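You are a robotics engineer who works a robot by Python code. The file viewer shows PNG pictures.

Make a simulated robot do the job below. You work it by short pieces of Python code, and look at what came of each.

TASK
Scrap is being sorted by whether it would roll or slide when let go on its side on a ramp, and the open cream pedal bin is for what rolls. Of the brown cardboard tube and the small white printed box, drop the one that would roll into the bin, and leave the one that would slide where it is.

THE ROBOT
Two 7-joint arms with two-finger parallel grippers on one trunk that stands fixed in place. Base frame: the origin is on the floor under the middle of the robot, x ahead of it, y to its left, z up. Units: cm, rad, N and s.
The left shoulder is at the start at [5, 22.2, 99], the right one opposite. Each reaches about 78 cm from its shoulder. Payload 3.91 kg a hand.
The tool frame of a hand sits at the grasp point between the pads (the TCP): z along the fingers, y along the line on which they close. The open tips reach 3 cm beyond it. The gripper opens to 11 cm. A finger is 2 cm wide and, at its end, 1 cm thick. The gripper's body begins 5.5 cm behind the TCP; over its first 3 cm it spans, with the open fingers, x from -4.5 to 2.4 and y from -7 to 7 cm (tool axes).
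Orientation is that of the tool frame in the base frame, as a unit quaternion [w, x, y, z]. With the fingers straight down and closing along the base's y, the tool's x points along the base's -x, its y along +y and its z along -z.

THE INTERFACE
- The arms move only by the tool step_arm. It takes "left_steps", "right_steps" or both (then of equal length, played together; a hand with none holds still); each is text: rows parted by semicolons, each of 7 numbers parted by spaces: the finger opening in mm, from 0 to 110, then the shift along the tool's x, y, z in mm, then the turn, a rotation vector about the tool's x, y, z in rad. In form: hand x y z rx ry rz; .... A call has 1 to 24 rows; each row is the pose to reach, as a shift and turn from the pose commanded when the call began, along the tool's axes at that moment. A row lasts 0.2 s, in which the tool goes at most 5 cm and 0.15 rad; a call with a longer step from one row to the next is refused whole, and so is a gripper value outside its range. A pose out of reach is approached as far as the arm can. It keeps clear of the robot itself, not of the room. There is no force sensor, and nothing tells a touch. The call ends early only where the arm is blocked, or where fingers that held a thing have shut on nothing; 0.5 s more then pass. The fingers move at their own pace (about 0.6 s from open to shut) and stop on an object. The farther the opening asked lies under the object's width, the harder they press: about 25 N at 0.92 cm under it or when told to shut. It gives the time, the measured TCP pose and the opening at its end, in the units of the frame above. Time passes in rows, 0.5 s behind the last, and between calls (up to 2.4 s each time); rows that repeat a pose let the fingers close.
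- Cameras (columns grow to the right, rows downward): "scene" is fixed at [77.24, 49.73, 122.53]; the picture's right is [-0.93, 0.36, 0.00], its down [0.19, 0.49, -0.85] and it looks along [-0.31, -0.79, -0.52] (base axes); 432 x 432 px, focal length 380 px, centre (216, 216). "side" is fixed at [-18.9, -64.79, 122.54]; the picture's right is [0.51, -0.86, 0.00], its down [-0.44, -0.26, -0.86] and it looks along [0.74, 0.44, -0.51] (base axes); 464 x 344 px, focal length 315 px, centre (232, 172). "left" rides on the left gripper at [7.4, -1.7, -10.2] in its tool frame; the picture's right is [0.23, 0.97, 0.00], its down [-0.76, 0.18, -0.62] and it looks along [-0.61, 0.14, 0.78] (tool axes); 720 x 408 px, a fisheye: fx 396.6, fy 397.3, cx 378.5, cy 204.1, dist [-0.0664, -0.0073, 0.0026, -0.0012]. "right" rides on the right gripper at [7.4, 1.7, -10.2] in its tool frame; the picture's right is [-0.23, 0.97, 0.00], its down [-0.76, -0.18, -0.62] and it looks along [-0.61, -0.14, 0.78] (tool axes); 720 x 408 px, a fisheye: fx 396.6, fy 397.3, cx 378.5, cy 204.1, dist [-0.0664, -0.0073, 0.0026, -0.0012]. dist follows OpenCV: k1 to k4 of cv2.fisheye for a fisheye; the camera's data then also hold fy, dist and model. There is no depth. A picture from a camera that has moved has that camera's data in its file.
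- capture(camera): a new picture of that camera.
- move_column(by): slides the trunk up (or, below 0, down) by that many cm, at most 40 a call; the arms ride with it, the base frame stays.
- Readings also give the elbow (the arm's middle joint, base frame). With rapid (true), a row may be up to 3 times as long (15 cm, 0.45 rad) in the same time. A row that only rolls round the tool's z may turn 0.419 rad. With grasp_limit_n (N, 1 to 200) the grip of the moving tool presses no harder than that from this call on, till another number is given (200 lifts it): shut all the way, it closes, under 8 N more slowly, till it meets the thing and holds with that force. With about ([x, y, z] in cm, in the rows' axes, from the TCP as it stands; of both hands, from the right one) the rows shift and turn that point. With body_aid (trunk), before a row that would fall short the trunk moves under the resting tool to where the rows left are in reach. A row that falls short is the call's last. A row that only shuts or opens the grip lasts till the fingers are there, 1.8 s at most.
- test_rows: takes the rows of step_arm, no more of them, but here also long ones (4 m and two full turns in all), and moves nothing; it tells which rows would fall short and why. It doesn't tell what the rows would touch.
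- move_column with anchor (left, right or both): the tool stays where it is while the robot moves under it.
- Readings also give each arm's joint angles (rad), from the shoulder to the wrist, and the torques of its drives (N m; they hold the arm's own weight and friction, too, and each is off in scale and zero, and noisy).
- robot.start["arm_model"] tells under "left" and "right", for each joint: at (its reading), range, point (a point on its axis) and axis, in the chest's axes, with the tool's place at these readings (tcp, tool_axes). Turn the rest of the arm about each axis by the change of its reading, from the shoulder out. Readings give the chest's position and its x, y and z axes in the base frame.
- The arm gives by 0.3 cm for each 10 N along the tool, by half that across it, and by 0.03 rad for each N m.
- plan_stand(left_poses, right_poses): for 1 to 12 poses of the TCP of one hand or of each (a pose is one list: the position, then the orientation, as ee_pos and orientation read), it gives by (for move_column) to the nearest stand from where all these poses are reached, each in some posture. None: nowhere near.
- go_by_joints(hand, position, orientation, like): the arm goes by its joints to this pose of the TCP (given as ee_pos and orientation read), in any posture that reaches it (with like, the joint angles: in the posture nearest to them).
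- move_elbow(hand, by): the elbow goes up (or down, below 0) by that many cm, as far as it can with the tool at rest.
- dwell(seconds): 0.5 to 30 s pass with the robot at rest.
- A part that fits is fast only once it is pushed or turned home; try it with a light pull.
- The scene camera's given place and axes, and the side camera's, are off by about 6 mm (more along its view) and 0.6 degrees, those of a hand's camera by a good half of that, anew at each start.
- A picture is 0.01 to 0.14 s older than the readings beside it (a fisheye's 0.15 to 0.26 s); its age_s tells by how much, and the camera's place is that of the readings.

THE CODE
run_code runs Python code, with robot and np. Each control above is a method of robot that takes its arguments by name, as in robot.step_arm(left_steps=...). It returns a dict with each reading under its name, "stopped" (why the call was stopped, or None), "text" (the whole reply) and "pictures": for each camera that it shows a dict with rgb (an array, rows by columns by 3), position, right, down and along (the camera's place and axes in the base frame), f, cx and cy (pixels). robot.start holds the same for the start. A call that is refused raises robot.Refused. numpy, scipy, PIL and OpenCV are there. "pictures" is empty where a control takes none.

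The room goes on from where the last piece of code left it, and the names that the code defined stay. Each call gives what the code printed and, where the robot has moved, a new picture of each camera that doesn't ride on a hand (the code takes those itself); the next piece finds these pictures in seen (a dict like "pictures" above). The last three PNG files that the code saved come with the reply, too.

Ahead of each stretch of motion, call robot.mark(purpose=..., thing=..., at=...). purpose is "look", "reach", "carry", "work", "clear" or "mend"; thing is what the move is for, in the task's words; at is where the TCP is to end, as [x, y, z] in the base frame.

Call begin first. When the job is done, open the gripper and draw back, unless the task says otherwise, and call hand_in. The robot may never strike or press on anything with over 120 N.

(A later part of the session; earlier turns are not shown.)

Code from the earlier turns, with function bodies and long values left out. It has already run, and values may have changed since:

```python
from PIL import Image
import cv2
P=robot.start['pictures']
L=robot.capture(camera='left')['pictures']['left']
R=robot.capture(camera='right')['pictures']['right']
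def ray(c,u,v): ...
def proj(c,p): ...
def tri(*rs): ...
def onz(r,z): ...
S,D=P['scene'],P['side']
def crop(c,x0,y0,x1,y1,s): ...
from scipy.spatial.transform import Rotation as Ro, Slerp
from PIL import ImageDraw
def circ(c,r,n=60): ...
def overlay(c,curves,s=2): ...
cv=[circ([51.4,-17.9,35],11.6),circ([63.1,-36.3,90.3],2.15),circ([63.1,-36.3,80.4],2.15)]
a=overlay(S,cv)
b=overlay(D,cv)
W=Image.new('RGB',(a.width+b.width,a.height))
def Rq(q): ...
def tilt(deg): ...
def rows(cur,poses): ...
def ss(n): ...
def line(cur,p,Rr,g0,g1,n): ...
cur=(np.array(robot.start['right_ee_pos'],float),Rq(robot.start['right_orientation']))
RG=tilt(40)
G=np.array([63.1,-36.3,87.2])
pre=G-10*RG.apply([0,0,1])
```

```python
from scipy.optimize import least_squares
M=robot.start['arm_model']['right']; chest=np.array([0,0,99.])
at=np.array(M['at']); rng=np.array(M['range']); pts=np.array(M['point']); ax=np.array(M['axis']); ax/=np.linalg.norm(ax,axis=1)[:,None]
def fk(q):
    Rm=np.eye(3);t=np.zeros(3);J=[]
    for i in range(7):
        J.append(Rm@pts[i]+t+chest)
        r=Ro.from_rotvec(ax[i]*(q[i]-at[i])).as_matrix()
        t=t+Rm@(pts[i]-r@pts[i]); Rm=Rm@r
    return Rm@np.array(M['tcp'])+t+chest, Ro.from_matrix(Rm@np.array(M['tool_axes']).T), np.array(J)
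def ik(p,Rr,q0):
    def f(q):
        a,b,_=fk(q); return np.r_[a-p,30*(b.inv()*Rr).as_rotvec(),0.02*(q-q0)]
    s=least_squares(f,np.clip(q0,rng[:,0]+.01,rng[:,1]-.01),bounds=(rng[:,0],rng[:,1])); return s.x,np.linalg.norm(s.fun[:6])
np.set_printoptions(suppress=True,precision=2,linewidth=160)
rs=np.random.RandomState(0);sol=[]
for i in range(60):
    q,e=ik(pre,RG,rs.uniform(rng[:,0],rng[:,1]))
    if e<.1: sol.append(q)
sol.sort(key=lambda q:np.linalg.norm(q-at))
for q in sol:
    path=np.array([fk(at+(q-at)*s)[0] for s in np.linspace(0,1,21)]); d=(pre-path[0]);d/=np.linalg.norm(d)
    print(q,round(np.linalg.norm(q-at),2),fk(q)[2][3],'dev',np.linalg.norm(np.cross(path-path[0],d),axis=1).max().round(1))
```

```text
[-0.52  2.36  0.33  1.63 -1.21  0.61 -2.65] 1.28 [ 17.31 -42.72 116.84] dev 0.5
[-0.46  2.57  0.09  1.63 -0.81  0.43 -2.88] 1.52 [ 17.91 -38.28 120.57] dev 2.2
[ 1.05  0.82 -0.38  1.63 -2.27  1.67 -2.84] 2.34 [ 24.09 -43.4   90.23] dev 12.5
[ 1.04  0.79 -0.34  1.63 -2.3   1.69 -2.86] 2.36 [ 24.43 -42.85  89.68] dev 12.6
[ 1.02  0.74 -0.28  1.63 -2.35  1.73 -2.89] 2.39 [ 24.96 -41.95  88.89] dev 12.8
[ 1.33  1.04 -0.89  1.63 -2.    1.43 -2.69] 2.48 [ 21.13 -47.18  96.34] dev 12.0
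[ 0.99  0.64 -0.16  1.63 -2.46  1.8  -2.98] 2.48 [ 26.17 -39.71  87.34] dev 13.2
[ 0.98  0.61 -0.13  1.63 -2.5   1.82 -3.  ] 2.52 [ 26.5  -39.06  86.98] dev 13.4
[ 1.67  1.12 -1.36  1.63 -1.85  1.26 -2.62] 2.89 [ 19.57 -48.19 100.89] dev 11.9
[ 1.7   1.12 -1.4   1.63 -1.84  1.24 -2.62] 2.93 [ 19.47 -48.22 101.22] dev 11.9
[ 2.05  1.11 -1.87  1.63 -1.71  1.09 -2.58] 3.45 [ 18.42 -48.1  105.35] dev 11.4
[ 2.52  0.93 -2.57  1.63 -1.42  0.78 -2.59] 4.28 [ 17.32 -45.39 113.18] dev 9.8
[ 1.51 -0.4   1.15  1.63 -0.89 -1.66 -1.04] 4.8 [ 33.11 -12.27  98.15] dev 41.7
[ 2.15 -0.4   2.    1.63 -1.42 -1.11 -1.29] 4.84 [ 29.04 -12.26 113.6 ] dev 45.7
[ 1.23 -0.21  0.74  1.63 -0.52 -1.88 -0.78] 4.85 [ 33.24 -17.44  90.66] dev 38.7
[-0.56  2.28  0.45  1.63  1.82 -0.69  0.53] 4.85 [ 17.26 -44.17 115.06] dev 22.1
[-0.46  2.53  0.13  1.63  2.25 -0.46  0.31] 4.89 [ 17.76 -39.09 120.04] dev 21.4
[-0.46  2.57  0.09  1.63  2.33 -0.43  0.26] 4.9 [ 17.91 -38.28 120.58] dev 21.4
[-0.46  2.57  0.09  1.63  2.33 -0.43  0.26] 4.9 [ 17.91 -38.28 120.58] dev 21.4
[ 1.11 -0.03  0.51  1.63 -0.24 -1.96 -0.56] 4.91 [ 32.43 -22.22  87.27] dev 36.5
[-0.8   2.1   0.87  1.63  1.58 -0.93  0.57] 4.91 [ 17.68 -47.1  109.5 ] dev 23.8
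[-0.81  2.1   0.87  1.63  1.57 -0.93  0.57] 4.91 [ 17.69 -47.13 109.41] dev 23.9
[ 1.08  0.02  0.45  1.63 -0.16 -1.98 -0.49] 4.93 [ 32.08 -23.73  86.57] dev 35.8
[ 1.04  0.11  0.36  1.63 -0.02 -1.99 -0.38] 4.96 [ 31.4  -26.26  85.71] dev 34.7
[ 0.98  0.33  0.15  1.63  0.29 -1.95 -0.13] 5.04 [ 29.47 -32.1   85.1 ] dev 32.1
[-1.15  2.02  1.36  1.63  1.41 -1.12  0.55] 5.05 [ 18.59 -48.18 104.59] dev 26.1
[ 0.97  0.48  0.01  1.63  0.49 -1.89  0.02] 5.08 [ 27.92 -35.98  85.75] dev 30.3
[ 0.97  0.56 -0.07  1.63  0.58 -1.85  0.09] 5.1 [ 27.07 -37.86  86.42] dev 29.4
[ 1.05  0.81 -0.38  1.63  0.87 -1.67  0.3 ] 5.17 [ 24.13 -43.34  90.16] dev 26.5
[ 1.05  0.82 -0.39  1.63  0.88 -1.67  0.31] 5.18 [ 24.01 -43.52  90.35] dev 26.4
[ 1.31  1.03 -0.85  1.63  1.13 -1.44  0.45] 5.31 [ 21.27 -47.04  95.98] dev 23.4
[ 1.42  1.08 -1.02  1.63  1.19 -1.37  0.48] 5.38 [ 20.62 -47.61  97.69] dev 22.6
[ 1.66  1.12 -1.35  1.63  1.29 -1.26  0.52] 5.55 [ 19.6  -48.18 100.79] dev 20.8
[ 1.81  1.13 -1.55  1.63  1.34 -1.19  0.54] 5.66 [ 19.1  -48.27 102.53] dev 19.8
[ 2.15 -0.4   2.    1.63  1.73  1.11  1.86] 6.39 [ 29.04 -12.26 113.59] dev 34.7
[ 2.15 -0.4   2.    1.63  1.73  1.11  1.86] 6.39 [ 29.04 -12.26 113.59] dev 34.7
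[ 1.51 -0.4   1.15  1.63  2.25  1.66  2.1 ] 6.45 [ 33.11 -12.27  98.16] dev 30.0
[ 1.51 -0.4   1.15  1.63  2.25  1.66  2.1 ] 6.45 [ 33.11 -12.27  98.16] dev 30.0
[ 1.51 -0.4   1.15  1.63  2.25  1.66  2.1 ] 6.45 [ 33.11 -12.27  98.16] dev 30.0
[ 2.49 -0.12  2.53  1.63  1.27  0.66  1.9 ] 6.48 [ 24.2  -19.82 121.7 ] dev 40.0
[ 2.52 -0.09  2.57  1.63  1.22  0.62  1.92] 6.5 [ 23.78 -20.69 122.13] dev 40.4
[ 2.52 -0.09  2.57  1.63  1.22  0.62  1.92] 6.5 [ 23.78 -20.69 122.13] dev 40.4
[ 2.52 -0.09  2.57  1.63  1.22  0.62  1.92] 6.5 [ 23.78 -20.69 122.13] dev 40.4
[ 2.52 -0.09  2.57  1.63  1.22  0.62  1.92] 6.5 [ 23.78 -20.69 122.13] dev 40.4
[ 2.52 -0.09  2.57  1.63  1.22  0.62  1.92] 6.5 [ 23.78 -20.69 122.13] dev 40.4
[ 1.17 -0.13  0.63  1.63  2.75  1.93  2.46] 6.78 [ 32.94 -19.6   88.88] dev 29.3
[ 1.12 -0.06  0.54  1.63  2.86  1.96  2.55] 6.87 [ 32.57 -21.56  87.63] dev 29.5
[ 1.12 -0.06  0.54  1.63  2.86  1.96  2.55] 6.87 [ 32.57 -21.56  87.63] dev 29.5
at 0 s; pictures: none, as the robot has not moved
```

```python
def ori(t,yaw): return Ro.from_euler('z',yaw,degrees=True)*tilt(t)
for t,yaw,t2,yaw2 in [(40,0,40,0),(40,0,35,20),(45,10,35,25)]:
    RG=ori(t,yaw); pre=G-11*RG.apply([0,0,1])
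    q,e=ik(pre,RG,np.array([1.15,0.93,-0.6,1.63,-2.15,1.55,-2.76])); print(t,yaw,q,e)
    for s in np.linspace(0,1,9):
        p,Rr,J=fk(at+(q-at)*s); print('  ',round(s,2),p,Rr.apply([0,0,1]),'elbow',J[3],'wrist',J[5])
    for p,f in [(G,0),(G+[-1,1,5],0),([56,-26,90],.3),([52,-20,80],.6),([51.4,-17.9,65],.9),([51.4,-17.9,52],1),([51.4,-17.9,41],1)]:
        Rr=ori(t+(t2-t)*f,yaw+(yaw2-yaw)*f)
        q,e=ik(np.array(p),Rr,q); print('   ->',p,q,round(e,2),fk(q)[2][3],'cam',np.array(p)+Rr.apply([7.4,1.7,-10.2]))
print('knees',tri(ray(S,1010/3,925/3),ray(D,425/3,925/3)),tri(ray(S,1185/3,1140/3),ray(D,265/3,830/3)))
```

```text
40 0 [ 1.16  0.95 -0.58  1.65 -2.12  1.58 -2.75] 9.2061473390131e-07
   0.0 [ 32.92 -34.27 100.5 ] [ 0.  0. -1.] elbow [  7.74 -47.52 114.57] wrist [ 32.91 -34.28 119.5 ]
   0.12 [ 34.17 -38.96 100.04] [ 0.13  0.03 -0.99] elbow [  5.81 -49.6  110.82] wrist [ 31.64 -39.54 118.87]
   0.25 [ 35.56 -42.72  98.71] [ 0.24  0.05 -0.97] elbow [  5.11 -51.05 106.67] wrist [ 30.98 -43.68 117.13]
   0.38 [ 37.5  -45.22  96.82] [ 0.33  0.06 -0.94] elbow [  5.71 -51.84 102.49] wrist [ 31.28 -46.44 114.73]
   0.5 [ 40.21 -46.26  94.83] [ 0.4   0.07 -0.92] elbow [  7.54 -51.94  98.69] wrist [ 32.67 -47.63 112.22]
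   0.62 [ 43.68 -45.79  93.29] [ 0.46  0.07 -0.89] elbow [ 10.43 -51.36  95.63] wrist [ 35.02 -47.14 110.15]
   0.75 [ 47.73 -43.85  92.7 ] [ 0.51  0.06 -0.86] elbow [ 14.12 -50.11  93.59] wrist [ 38.   -45.01 108.98]
   0.88 [ 51.99 -40.62  93.41] [ 0.57  0.04 -0.82] elbow [ 18.25 -48.21  92.76] wrist [ 41.11 -41.32 108.98]
   1.0 [ 56.03 -36.3   95.63] [ 0.64 -0.   -0.77] elbow [ 22.43 -45.73  93.23] wrist [ 43.81 -36.3  110.18]
   -> [ 63.1 -36.3  87.2] [ 1.1   0.8  -0.67  1.36 -2.24  1.33 -2.85] 0.0 [ 25.04 -42.65  90.57] cam [ 50.87 -34.6   90.26]
   -> [ 62.1 -35.3  92.2] [ 1.2   0.79 -0.67  1.4  -2.23  1.46 -2.83] 0.0 [ 25.85 -42.55  92.51] cam [ 49.87 -33.6   95.26]
   -> [56, -26, 90] [ 1.07  0.79 -0.7   1.81 -2.31  1.59 -2.49] 0.0 [ 25.05 -42.35  89.89] cam [ 43.77 -24.3   93.06]
   -> [52, -20, 80] [ 0.84  0.74 -0.82  2.   -2.54  1.51 -2.26] 0.0 [ 22.96 -41.32  84.76] cam [ 39.77 -18.3   83.06]
   -> [51.4, -17.9, 65] [ 0.6   0.66 -0.97  1.8  -2.85  1.19 -2.16] 0.0 [ 19.72 -39.22  79.4 ] cam [ 39.17 -16.2   68.06]
   -> [51.4, -17.9, 52] [ 1.37  0.33 -2.52  1.39 -2.86  0.69 -0.89] 0.7 [ 32.65 -30.62  91.6 ] cam [ 39.17 -16.2   55.06]
   -> [51.4, -17.9, 41] [ 0.99  0.11 -2.57  0.75 -2.86  0.45 -0.83] 1.6 [ 29.  -24.3  81.4] cam [ 39.17 -16.2   44.06]
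40 0 [ 1.16  0.95 -0.58  1.65 -2.12  1.58 -2.75] 9.2061473390131e-07
   0.0 [ 32.92 -34.27 100.5 ] [ 0.  0. -1.] elbow [  7.74 -47.52 114.57] wrist [ 32.91 -34.28 119.5 ]
   0.12 [ 34.17 -38.96 100.04] [ 0.13  0.03 -0.99] elbow [  5.81 -49.6  110.82] wrist [ 31.64 -39.54 118.87]
   0.25 [ 35.56 -42.72  98.71] [ 0.24  0.05 -0.97] elbow [  5.11 -51.05 106.67] wrist [ 30.98 -43.68 117.13]
   0.38 [ 37.5  -45.22  96.82] [ 0.33  0.06 -0.94] elbow [  5.71 -51.84 102.49] wrist [ 31.28 -46.44 114.73]
   0.5 [ 40.21 -46.26  94.83] [ 0.4   0.07 -0.92] elbow [  7.54 -51.94  98.69] wrist [ 32.67 -47.63 112.22]
   0.62 [ 43.68 -45.79  93.29] [ 0.46  0.07 -0.89] elbow [ 10.43 -51.36  95.63] wrist [ 35.02 -47.14 110.15]
   0.75 [ 47.73 -43.85  92.7 ] [ 0.51  0.06 -0.86] elbow [ 14.12 -50.11  93.59] wrist [ 38.   -45.01 108.98]
   0.88 [ 51.99 -40.62  93.41] [ 0.57  0.04 -0.82] elbow [ 18.25 -48.21  92.76] wrist [ 41.11 -41.32 108.98]
   1.0 [ 56.03 -36.3   95.63] [ 0.64 -0.   -0.77] elbow [ 22.43 -45.73  93.23] wrist [ 43.81 -36.3  110.18]
   -> [ 63.1 -36.3  87.2] [ 1.1   0.8  -0.67  1.36 -2.24  1.33 -2.85] 0.0 [ 25.04 -42.65  90.57] cam [ 50.87 -34.6   90.26]
   -> [ 62.1 -35.3  92.2] [ 1.2   0.79 -0.67  1.4  -2.23  1.46 -2.83] 0.0 [ 25.85 -42.55  92.51] cam [ 49.87 -33.6   95.26]
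   -> [56, -26, 90] [ 1.08  0.8  -0.69  1.78 -2.22  1.56 -2.6 ] 0.0 [ 24.79 -42.75  90.22] cam [ 43.75 -25.58  93.38]
   -> [52, -20, 80] [ 0.85  0.79 -0.79  1.96 -2.36  1.42 -2.5 ] 0.0 [ 22.38 -42.43  85.6 ] cam [ 39.86 -20.84  83.69]
   -> [51.4, -17.9, 65] [ 0.62  0.73 -0.93  1.76 -2.54  1.06 -2.58] 0.0 [ 19.58 -40.77  80.74] cam [ 39.51 -19.98  69.01]
   -> [51.4, -17.9, 52] [ 0.52  0.58 -1.01  1.37 -2.63  0.71 -2.68] 0.0 [ 18.75 -37.12  77.12] cam [ 39.62 -20.38  56.11]
   -> [51.4, -17.9, 41] [ 0.54  0.33 -1.12  0.77 -2.52  0.33 -2.85] 0.0 [ 20.6  -30.28  74.88] cam [ 39.62 -20.38  45.11]
45 10 [ 1.03  1.05 -0.49  1.67 -1.98  1.4  -2.95] 1.0593703328571173e-05
   0.0 [ 32.92 -34.27 100.5 ] [ 0.  0. -1.] elbow [  7.74 -47.52 114.57] wrist [ 32.91 -34.28 119.5 ]
   0.12 [ 34.42 -38.31 100.1 ] [ 0.14  0.04 -0.99] elbow [  5.97 -49.44 111.17] wrist [ 31.79 -39.12 118.9 ]
   0.25 [ 36.03 -41.67  99.05] [ 0.26  0.07 -0.96] elbow [  5.19 -50.84 107.41] wrist [ 31.14 -43.05 117.36]
   0.38 [ 38.03 -44.08  97.54] [ 0.36  0.09 -0.93] elbow [  5.46 -51.7  103.57] wrist [ 31.23 -45.87 115.19]
   0.5 [ 40.6  -45.32  95.87] [ 0.44  0.11 -0.89] elbow [  6.77 -51.99  99.94] wrist [ 32.21 -47.41 112.79]
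   0.62 [ 43.79 -45.28  94.43] [ 0.51  0.12 -0.85] elbow [  9.02 -51.7   96.81] wrist [ 34.05 -47.58 110.58]
   0.75 [ 47.49 -43.94  93.61] [ 0.58  0.13 -0.81] elbow [ 12.02 -50.85  94.4 ] wrist [ 36.55 -46.36 108.95]
   0.88 [ 51.48 -41.36  93.72] [ 0.64  0.13 -0.76] elbow [ 15.57 -49.45  92.92] wrist [ 39.4  -43.79 108.18]
   1.0 [ 55.44 -37.65  94.98] [ 0.7   0.12 -0.71] elbow [ 19.37 -47.53  92.45] wrist [ 42.21 -39.99 108.41]
   -> [ 63.1 -36.3  87.2] [ 1.15  0.93 -0.85  1.38 -2.    1.1  -3.  ] 0.0 [ 22.95 -45.14  92.48] cam [ 50.55 -36.79  89.18]
   -> [ 62.1 -35.3  92.2] [ 1.25  0.93 -0.84  1.42 -1.99  1.22 -2.96] 0.0 [ 23.44 -45.18  94.23] cam [ 49.55 -35.79  94.18]
   -> [56, -26, 90] [ 1.17  0.95 -0.87  1.8  -2.05  1.32 -2.69] 0.0 [ 22.64 -45.53  93.03] cam [ 43.64 -27.44  92.63]
   -> [52, -20, 80] [ 0.98  0.92 -0.98  1.96 -2.23  1.21 -2.54] 0.0 [ 21.69 -44.87  89.08] cam [ 39.94 -22.35  83.27]
   -> [51.4, -17.9, 65] [ 0.76  0.81 -1.12  1.75 -2.43  0.93 -2.6 ] 0.0 [ 20.69 -42.44  83.67] cam [ 39.73 -21.12  68.9 ]
   -> [51.4, -17.9, 52] [ 0.63  0.64 -1.2   1.35 -2.51  0.62 -2.7 ] 0.0 [ 20.44 -38.39  79.25] cam [ 39.89 -21.39  56.11]
   -> [51.4, -17.9, 41] [ 0.63  0.36 -1.36  0.75 -2.27  0.25 -2.96] 0.0 [ 22.24 -31.    76.29] cam [ 39.89 -21.39  45.11]
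knees (array([ 17.01, -12.1 ,  42.45]), [1.19, 1.19]) (array([17.55, 11.89, 41.36]), [1.0, 1.0])
at 0 s; pictures: none, as the robot has not moved
```

```python
RG=tilt(40); G=np.array([63.1,-36.0,87.2]); pre=G-11*RG.apply([0,0,1])
def quat(Rr): x,y,z,w=Rr.as_quat(); return [float(w),float(x),float(y),float(z)]
robot.mark(purpose='reach',thing='brown cardboard tube',at=G.tolist())
r=robot.go_by_joints(hand='right',position=pre.tolist(),orientation=quat(RG),like=[1.16,0.95,-0.58,1.65,-2.12,1.58,-2.75])
print(r['text'])
R1=robot.capture(camera='right')['pictures']['right']
cv=[circ([63.1,-36.0,90.3],2.15),circ([63.1,-36.0,80.4],2.15)]
overlay(R1,cv).save('a.png')
```

```text
time_s: 3.0
left_ee_pos: [33.94, -3.47, 110.46]
left_orientation: [0.0, 0.0, 1.0, 0.0]
left_grip_width: 10.99
left_joint angles: [2.169, 0.051, -1.26, 1.286, -1.035, 2.011, -1.686]
left_joint torques: [10.14, 1.48, 4.76, -3.31, 0.16, -0.26, -0.04]
left_elbow: [29.08, 21.67, 116.35]
right_ee_pos: [56.07, -35.91, 95.64]
right_orientation: [0.342, 0.002, 0.94, 0.0]
right_grip_width: 10.99
right_joint angles: [1.18, 0.956, -0.618, 1.651, -2.11, 1.571, -2.728]
right_joint torques: [11.33, 3.03, 5.2, 1.45, -0.18, -0.49, 0.07]
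right_elbow: [22.52, -45.92, 93.52]
trunk travel left (down, up): [-23.2, 25.0]
chest position: [0.05, -0.07, 98.99]
chest axes: [[1.0, 0.0001, 0.0001], [-0.0001, 1.0, 0.0], [-0.0001, 0.0, 1.0]]
at 3 s; pictures: scene, side, a.png
```

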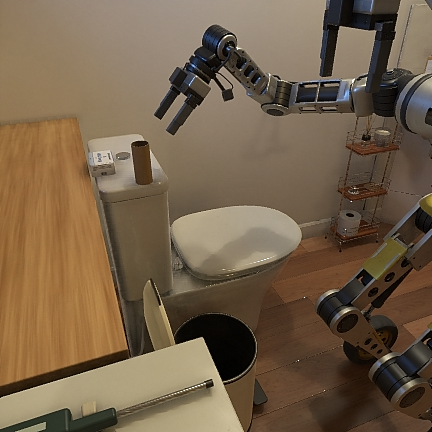

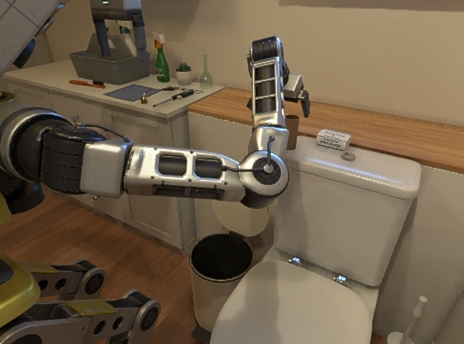

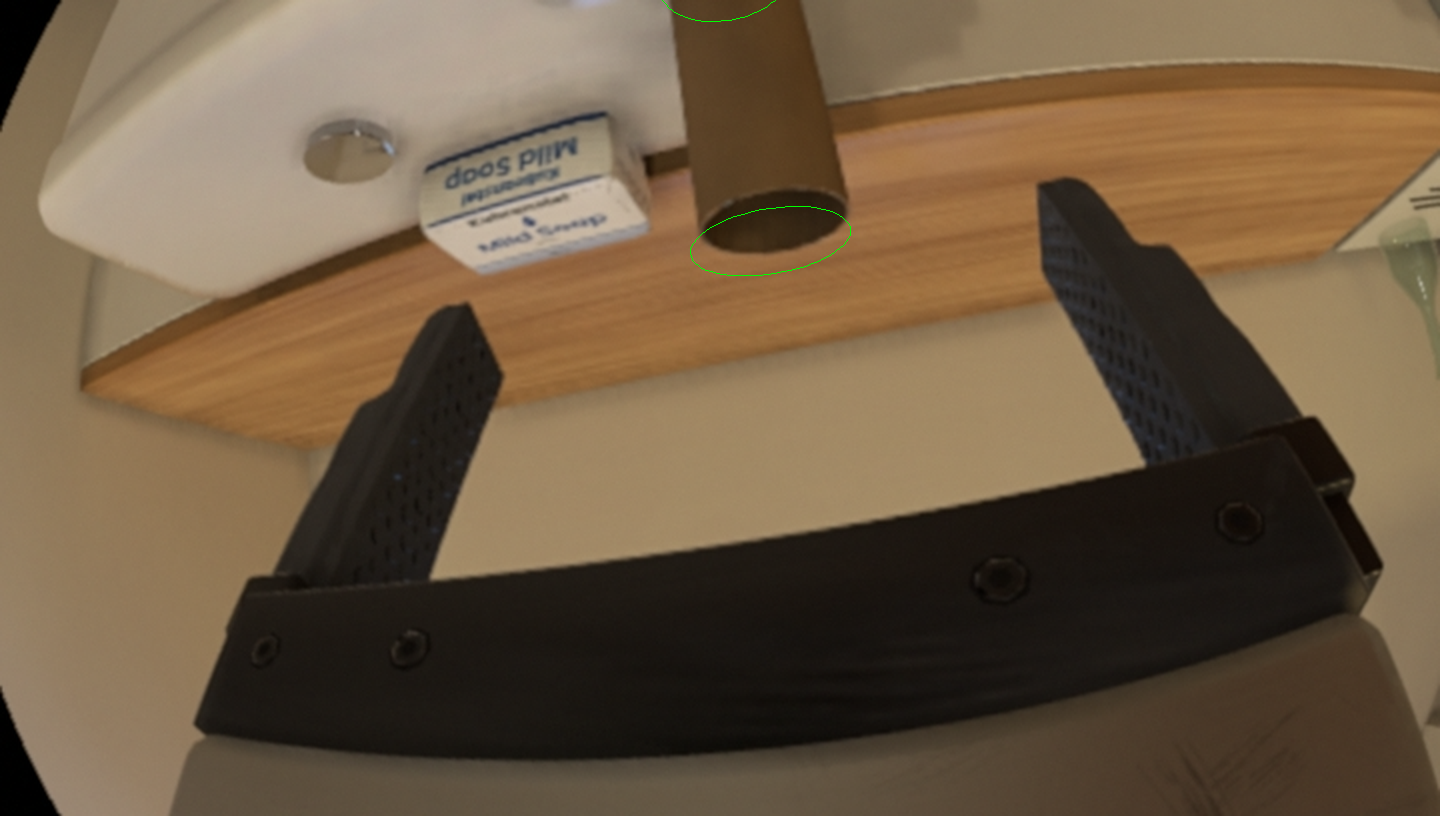

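```python
rr=ray(R1,773/2-.5,220.5/2-.5)
print(tri(rr,ray(S,80+59.9-.5,125+18.8-.5)),tri(rr,ray(D,265+27.2-.5,100+17.0-.5)),tri(rr,ray(S,80+59.9-.5,125+18.8-.5),ray(D,265+27.2-.5,100+17.0-.5)))
a=ray(R1,699/2,235/2)[1];b=ray(R1,847/2,207/2)[1]; ang=np.arccos(a@b)
for z in (89,89.5,90,90.3):
    p=onz(rr,z); print(z,p,2*np.sin(ang/2)*np.linalg.norm(p-rr[0]))
print('button',tri(ray(R1,349/2-.5,157/2-.5),ray(L,40+164/8-.5,160+190/8-.5)),tri(ray(S,80+43-.5,125+30.5-.5),ray(D,265+83.5-.5,100+55.5-.5)))
tips=[pre+RG.apply([0,s*6,3]) for s in(-1,1)]
S1=seen['scene']; im=overlay(S1,[np.array([t,t-RG.apply([0,0,6])]) for t in tips],6); im.crop((700,400,1400,1200)).save('a.png')
cur=(pre,RG)
for t2,y2 in[(35,20),(30,20),(35,25)]:
    print(robot.test_rows(right_steps=rows(cur,[(60,p,ori(40+(t2-40)*f,y2*f)) for p,f in [(G,0),(G+[-1,1,5],0),([56,-26,90],.3),([52,-20,80],.6),([51.4,-17.9,65],.9),([51.4,-17.9,52],1),([51.4,-17.9,41],1)]]))['text'])
```

```text
(array([ 62.99, -35.93,  89.96]), [0.28, 0.28]) (array([ 63.61, -35.94,  89.79]), [0.37, 0.37]) (array([ 63.08, -36.03,  90.07]), [0.45, 0.12, 0.34])
89 [ 64.41 -35.96  89.  ] 4.3111111194544005
89.5 [ 63.36 -35.87  89.5 ] 4.0909317977253705
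90 [ 62.31 -35.77  90.  ] 3.8707524759963414
90.3 [ 61.68 -35.72  90.3 ] 3.738644882958926
button (array([ 66.24, -53.12,  79.94]), [0.09, 0.09]) (array([ 65.46, -52.94,  81.24]), [0.18, 0.18])
every row is in reach
every row is in reach
every row is in reach
at 3 s; pictures: scene, side, a.png
```

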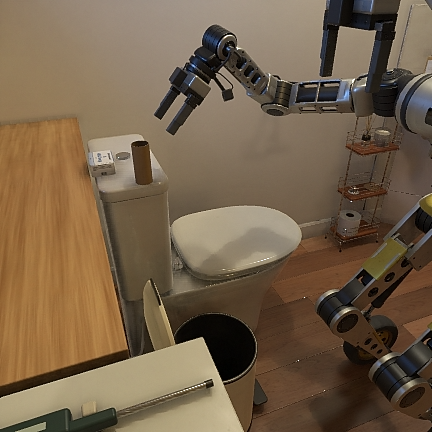

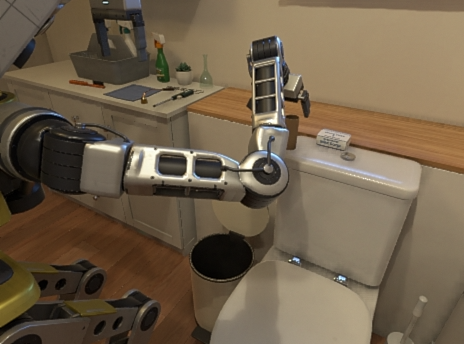

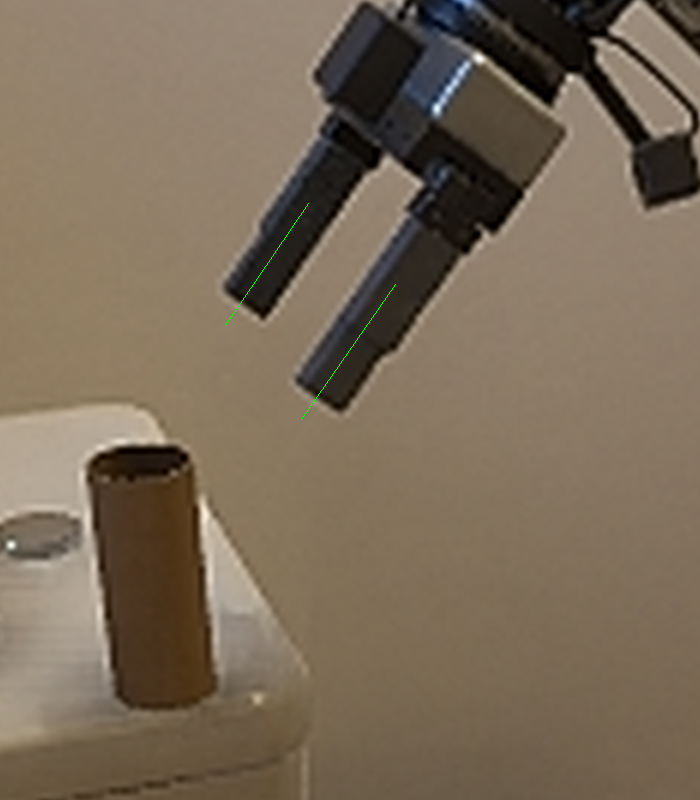

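```python
G=np.array([63.5,-35.9,86.6])
robot.mark(purpose='reach',thing='brown cardboard tube',at=G.tolist())
ps=line(cur,G,RG,110,70,6)+[(0,G,RG)]
r=robot.step_arm(right_steps=rows(cur,ps),grasp_limit_n=8); cur=(G,RG)
print(r['stopped'],r['right_ee_pos'],r['right_grip_width'],r['right_joint angles'])
R2=robot.capture(camera='right')['pictures']['right']; overlay(R2,[]).save('a.png')
```

```text
None [63.47, -35.92, 86.55] 4.05 [1.121, 0.799, -0.726, 1.344, -2.229, 1.302, -2.836]
at 8 s; pictures: scene, side, a.png
```

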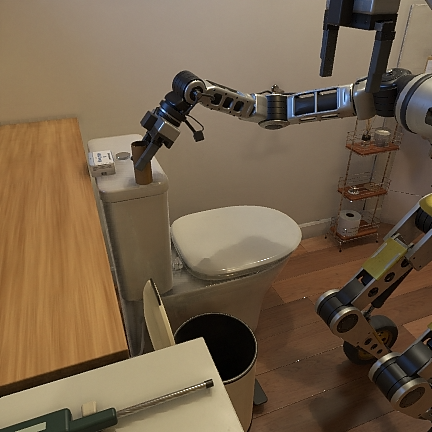

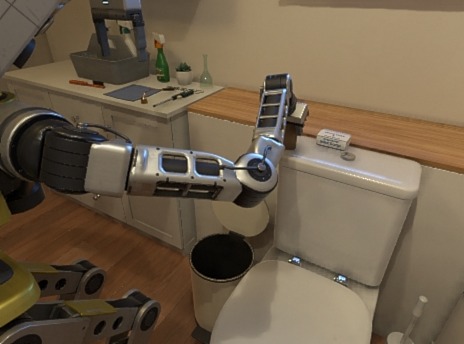

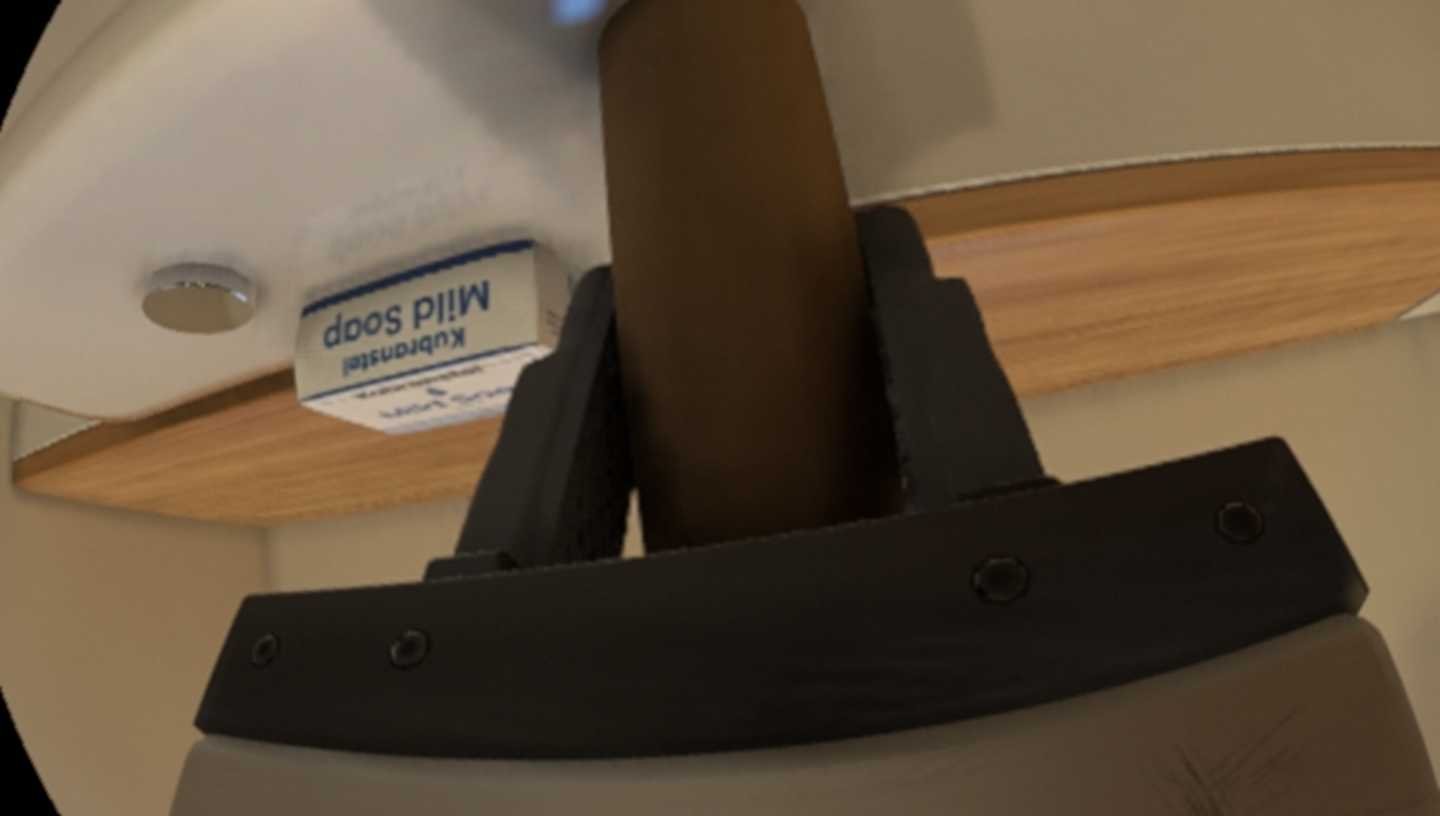

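```python
from scipy.interpolate import PchipInterpolator
B=np.array([51.3,-17.9,41.]); RB=ori(35,20)
W=np.array([G,G+[-0.6,0.8,3.0],[57.5,-28.5,90.5],[52.5,-20.5,81],[51.3,-17.9,65],B])
u=np.r_[0,np.cumsum(np.linalg.norm(np.diff(W,axis=0),axis=1))]; sp=PchipInterpolator(u,W)
uu=np.linspace(0,u[-1],600); pp=sp(uu); al=np.r_[0,np.cumsum(np.linalg.norm(np.diff(pp,axis=0),axis=1))]
n=20; v=np.minimum(1,np.minimum(np.arange(1,n+1)/5,np.arange(n,0,-1)/5)); s=np.cumsum(v)/v.sum()
ps=[]
for si in s:
    f=min(1,si/0.8); f=f*f*(3-2*f)
    ps.append((0,sp(np.interp(si*al[-1],al,uu)),ori(40-5*f,20*f)))
print(al[-1],np.diff(s).max()*al[-1])
t=robot.test_rows(right_steps=rows(cur,ps))['text']; print(t)
if 'every row' in t:
    robot.mark(purpose='carry',thing='brown cardboard tube',at=B.tolist())
    r=robot.step_arm(right_steps=rows(cur,ps)); cur=(B,RB)
    print(r['stopped'],r['right_ee_pos'],r['right_grip_width'],r['right_joint angles'],r['right_elbow'],r['chest position'])
    R3=robot.capture(camera='right')['pictures']['right']; L3=robot.capture(camera='left')['pictures']['left']
    Image.fromarray(np.vstack([overlay(R3,[]),overlay(L3,[])])).save('a.png')
```

```text
66.1524293916521 4.134526836978257
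every row is in reach
None [51.37, -17.88, 40.93] 4.05 [0.604, 0.356, -1.295, 0.771, -2.525, 0.288, -2.69] [21.69, -30.8, 75.71] [0.06, -0.07, 99.03]
at 12 s; pictures: scene, side, a.png
```

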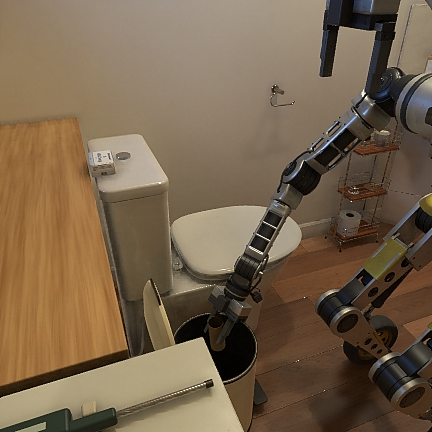

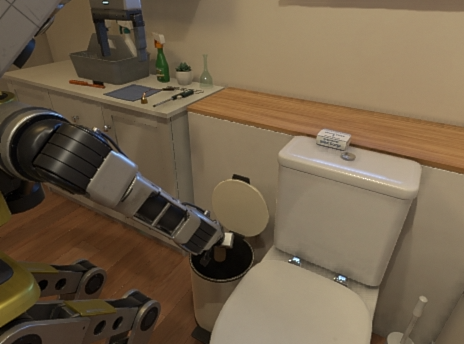

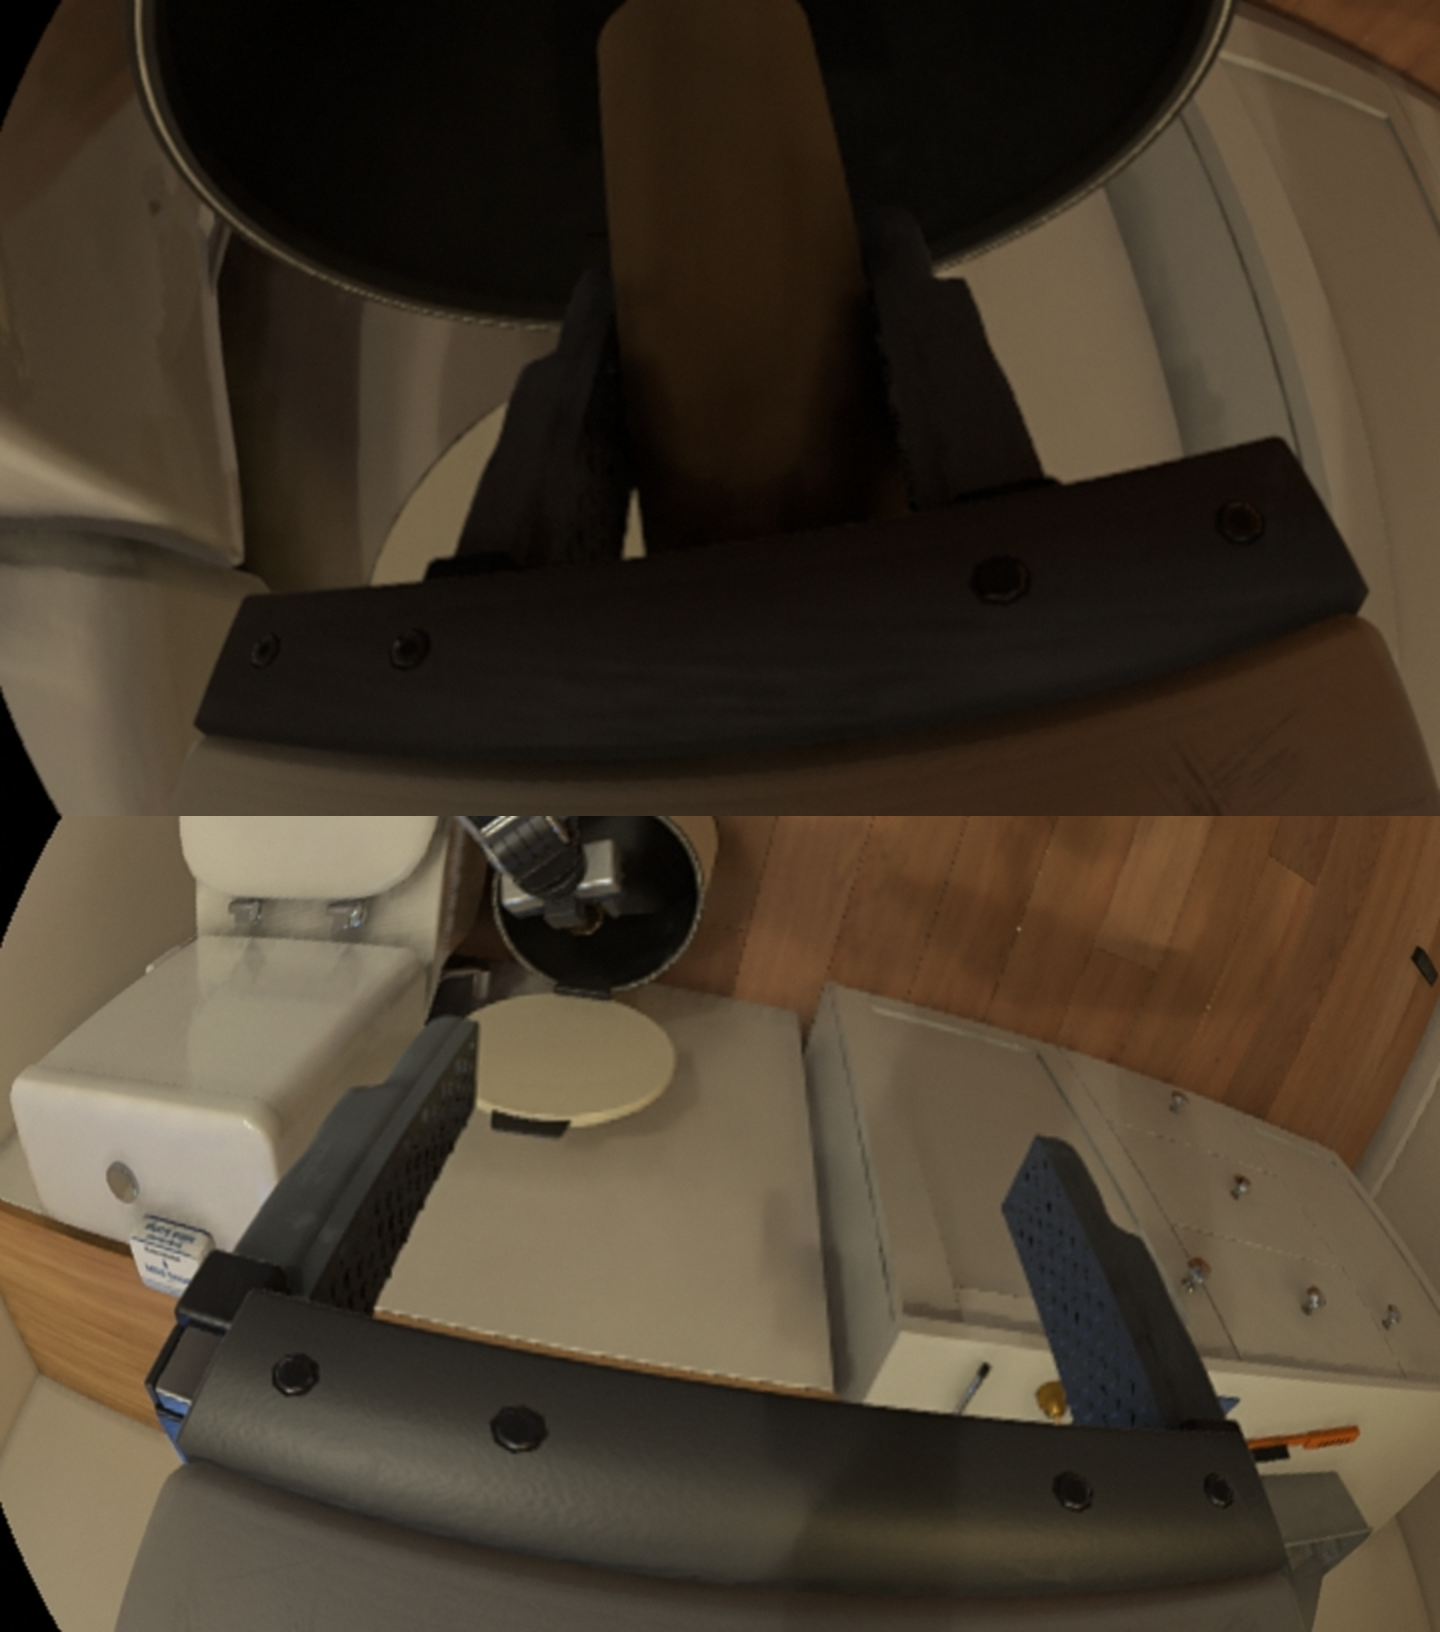

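```python
E=np.array([42,-27,66.]); RE=ori(0,25)
ps=[(110,B,RB)]+line(cur,E,RE,110,110,10)
t=robot.test_rows(right_steps=rows(cur,ps))['text']; print(t)
if 'every row' in t:
    robot.mark(purpose='clear',thing='brown cardboard tube',at=E.tolist())
    r=robot.step_arm(right_steps=rows(cur,ps)); cur=(E,RE)
    print(r['stopped'],r['right_ee_pos'],r['right_grip_width'],r['right_joint angles'])
    R4=robot.capture(camera='right')['pictures']['right']; L4=robot.capture(camera='left')['pictures']['left']
    im=np.vstack([overlay(R4,[]),overlay(L4,[])]); Image.fromarray((255*(im/255.)**0.65).astype('uint8')).save('a.png')
```

```text
every row is in reach
None [41.99, -27.06, 66.0] 10.98 [0.979, 0.974, -1.272, 1.784, -1.929, 1.445, -2.794]
at 16 s; pictures: scene, side, a.png
```

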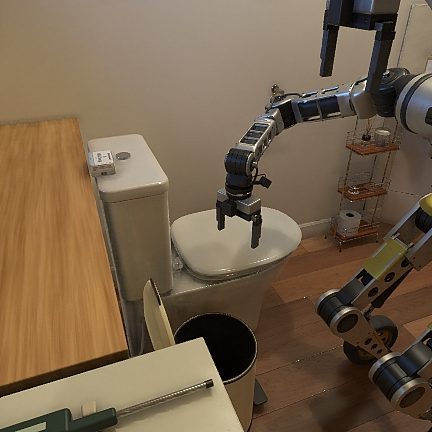

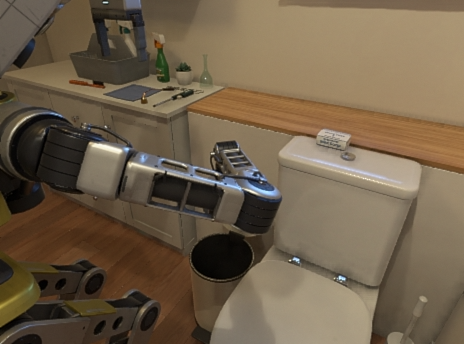

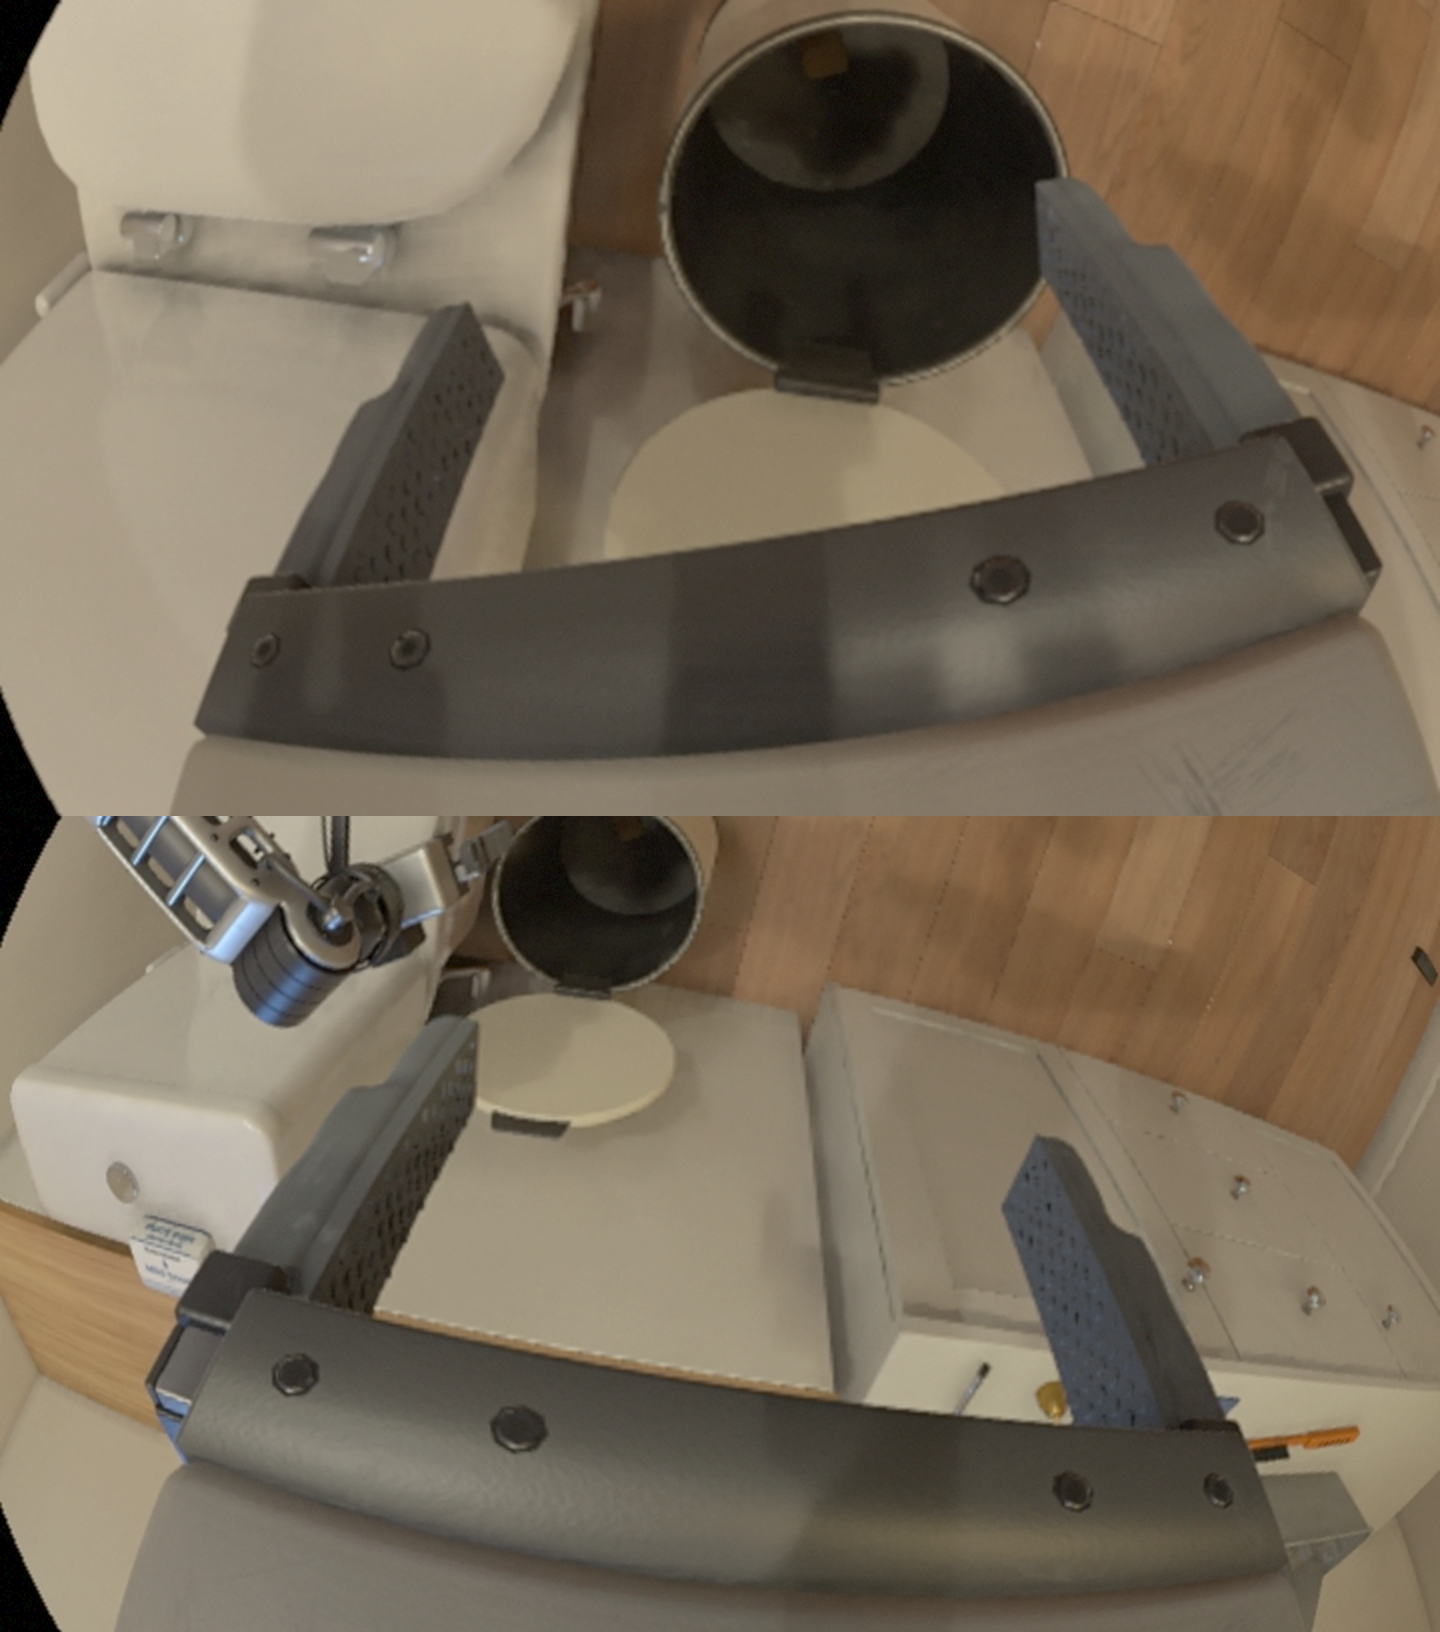

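Request:
hand_in()

```text
Handed in.
```

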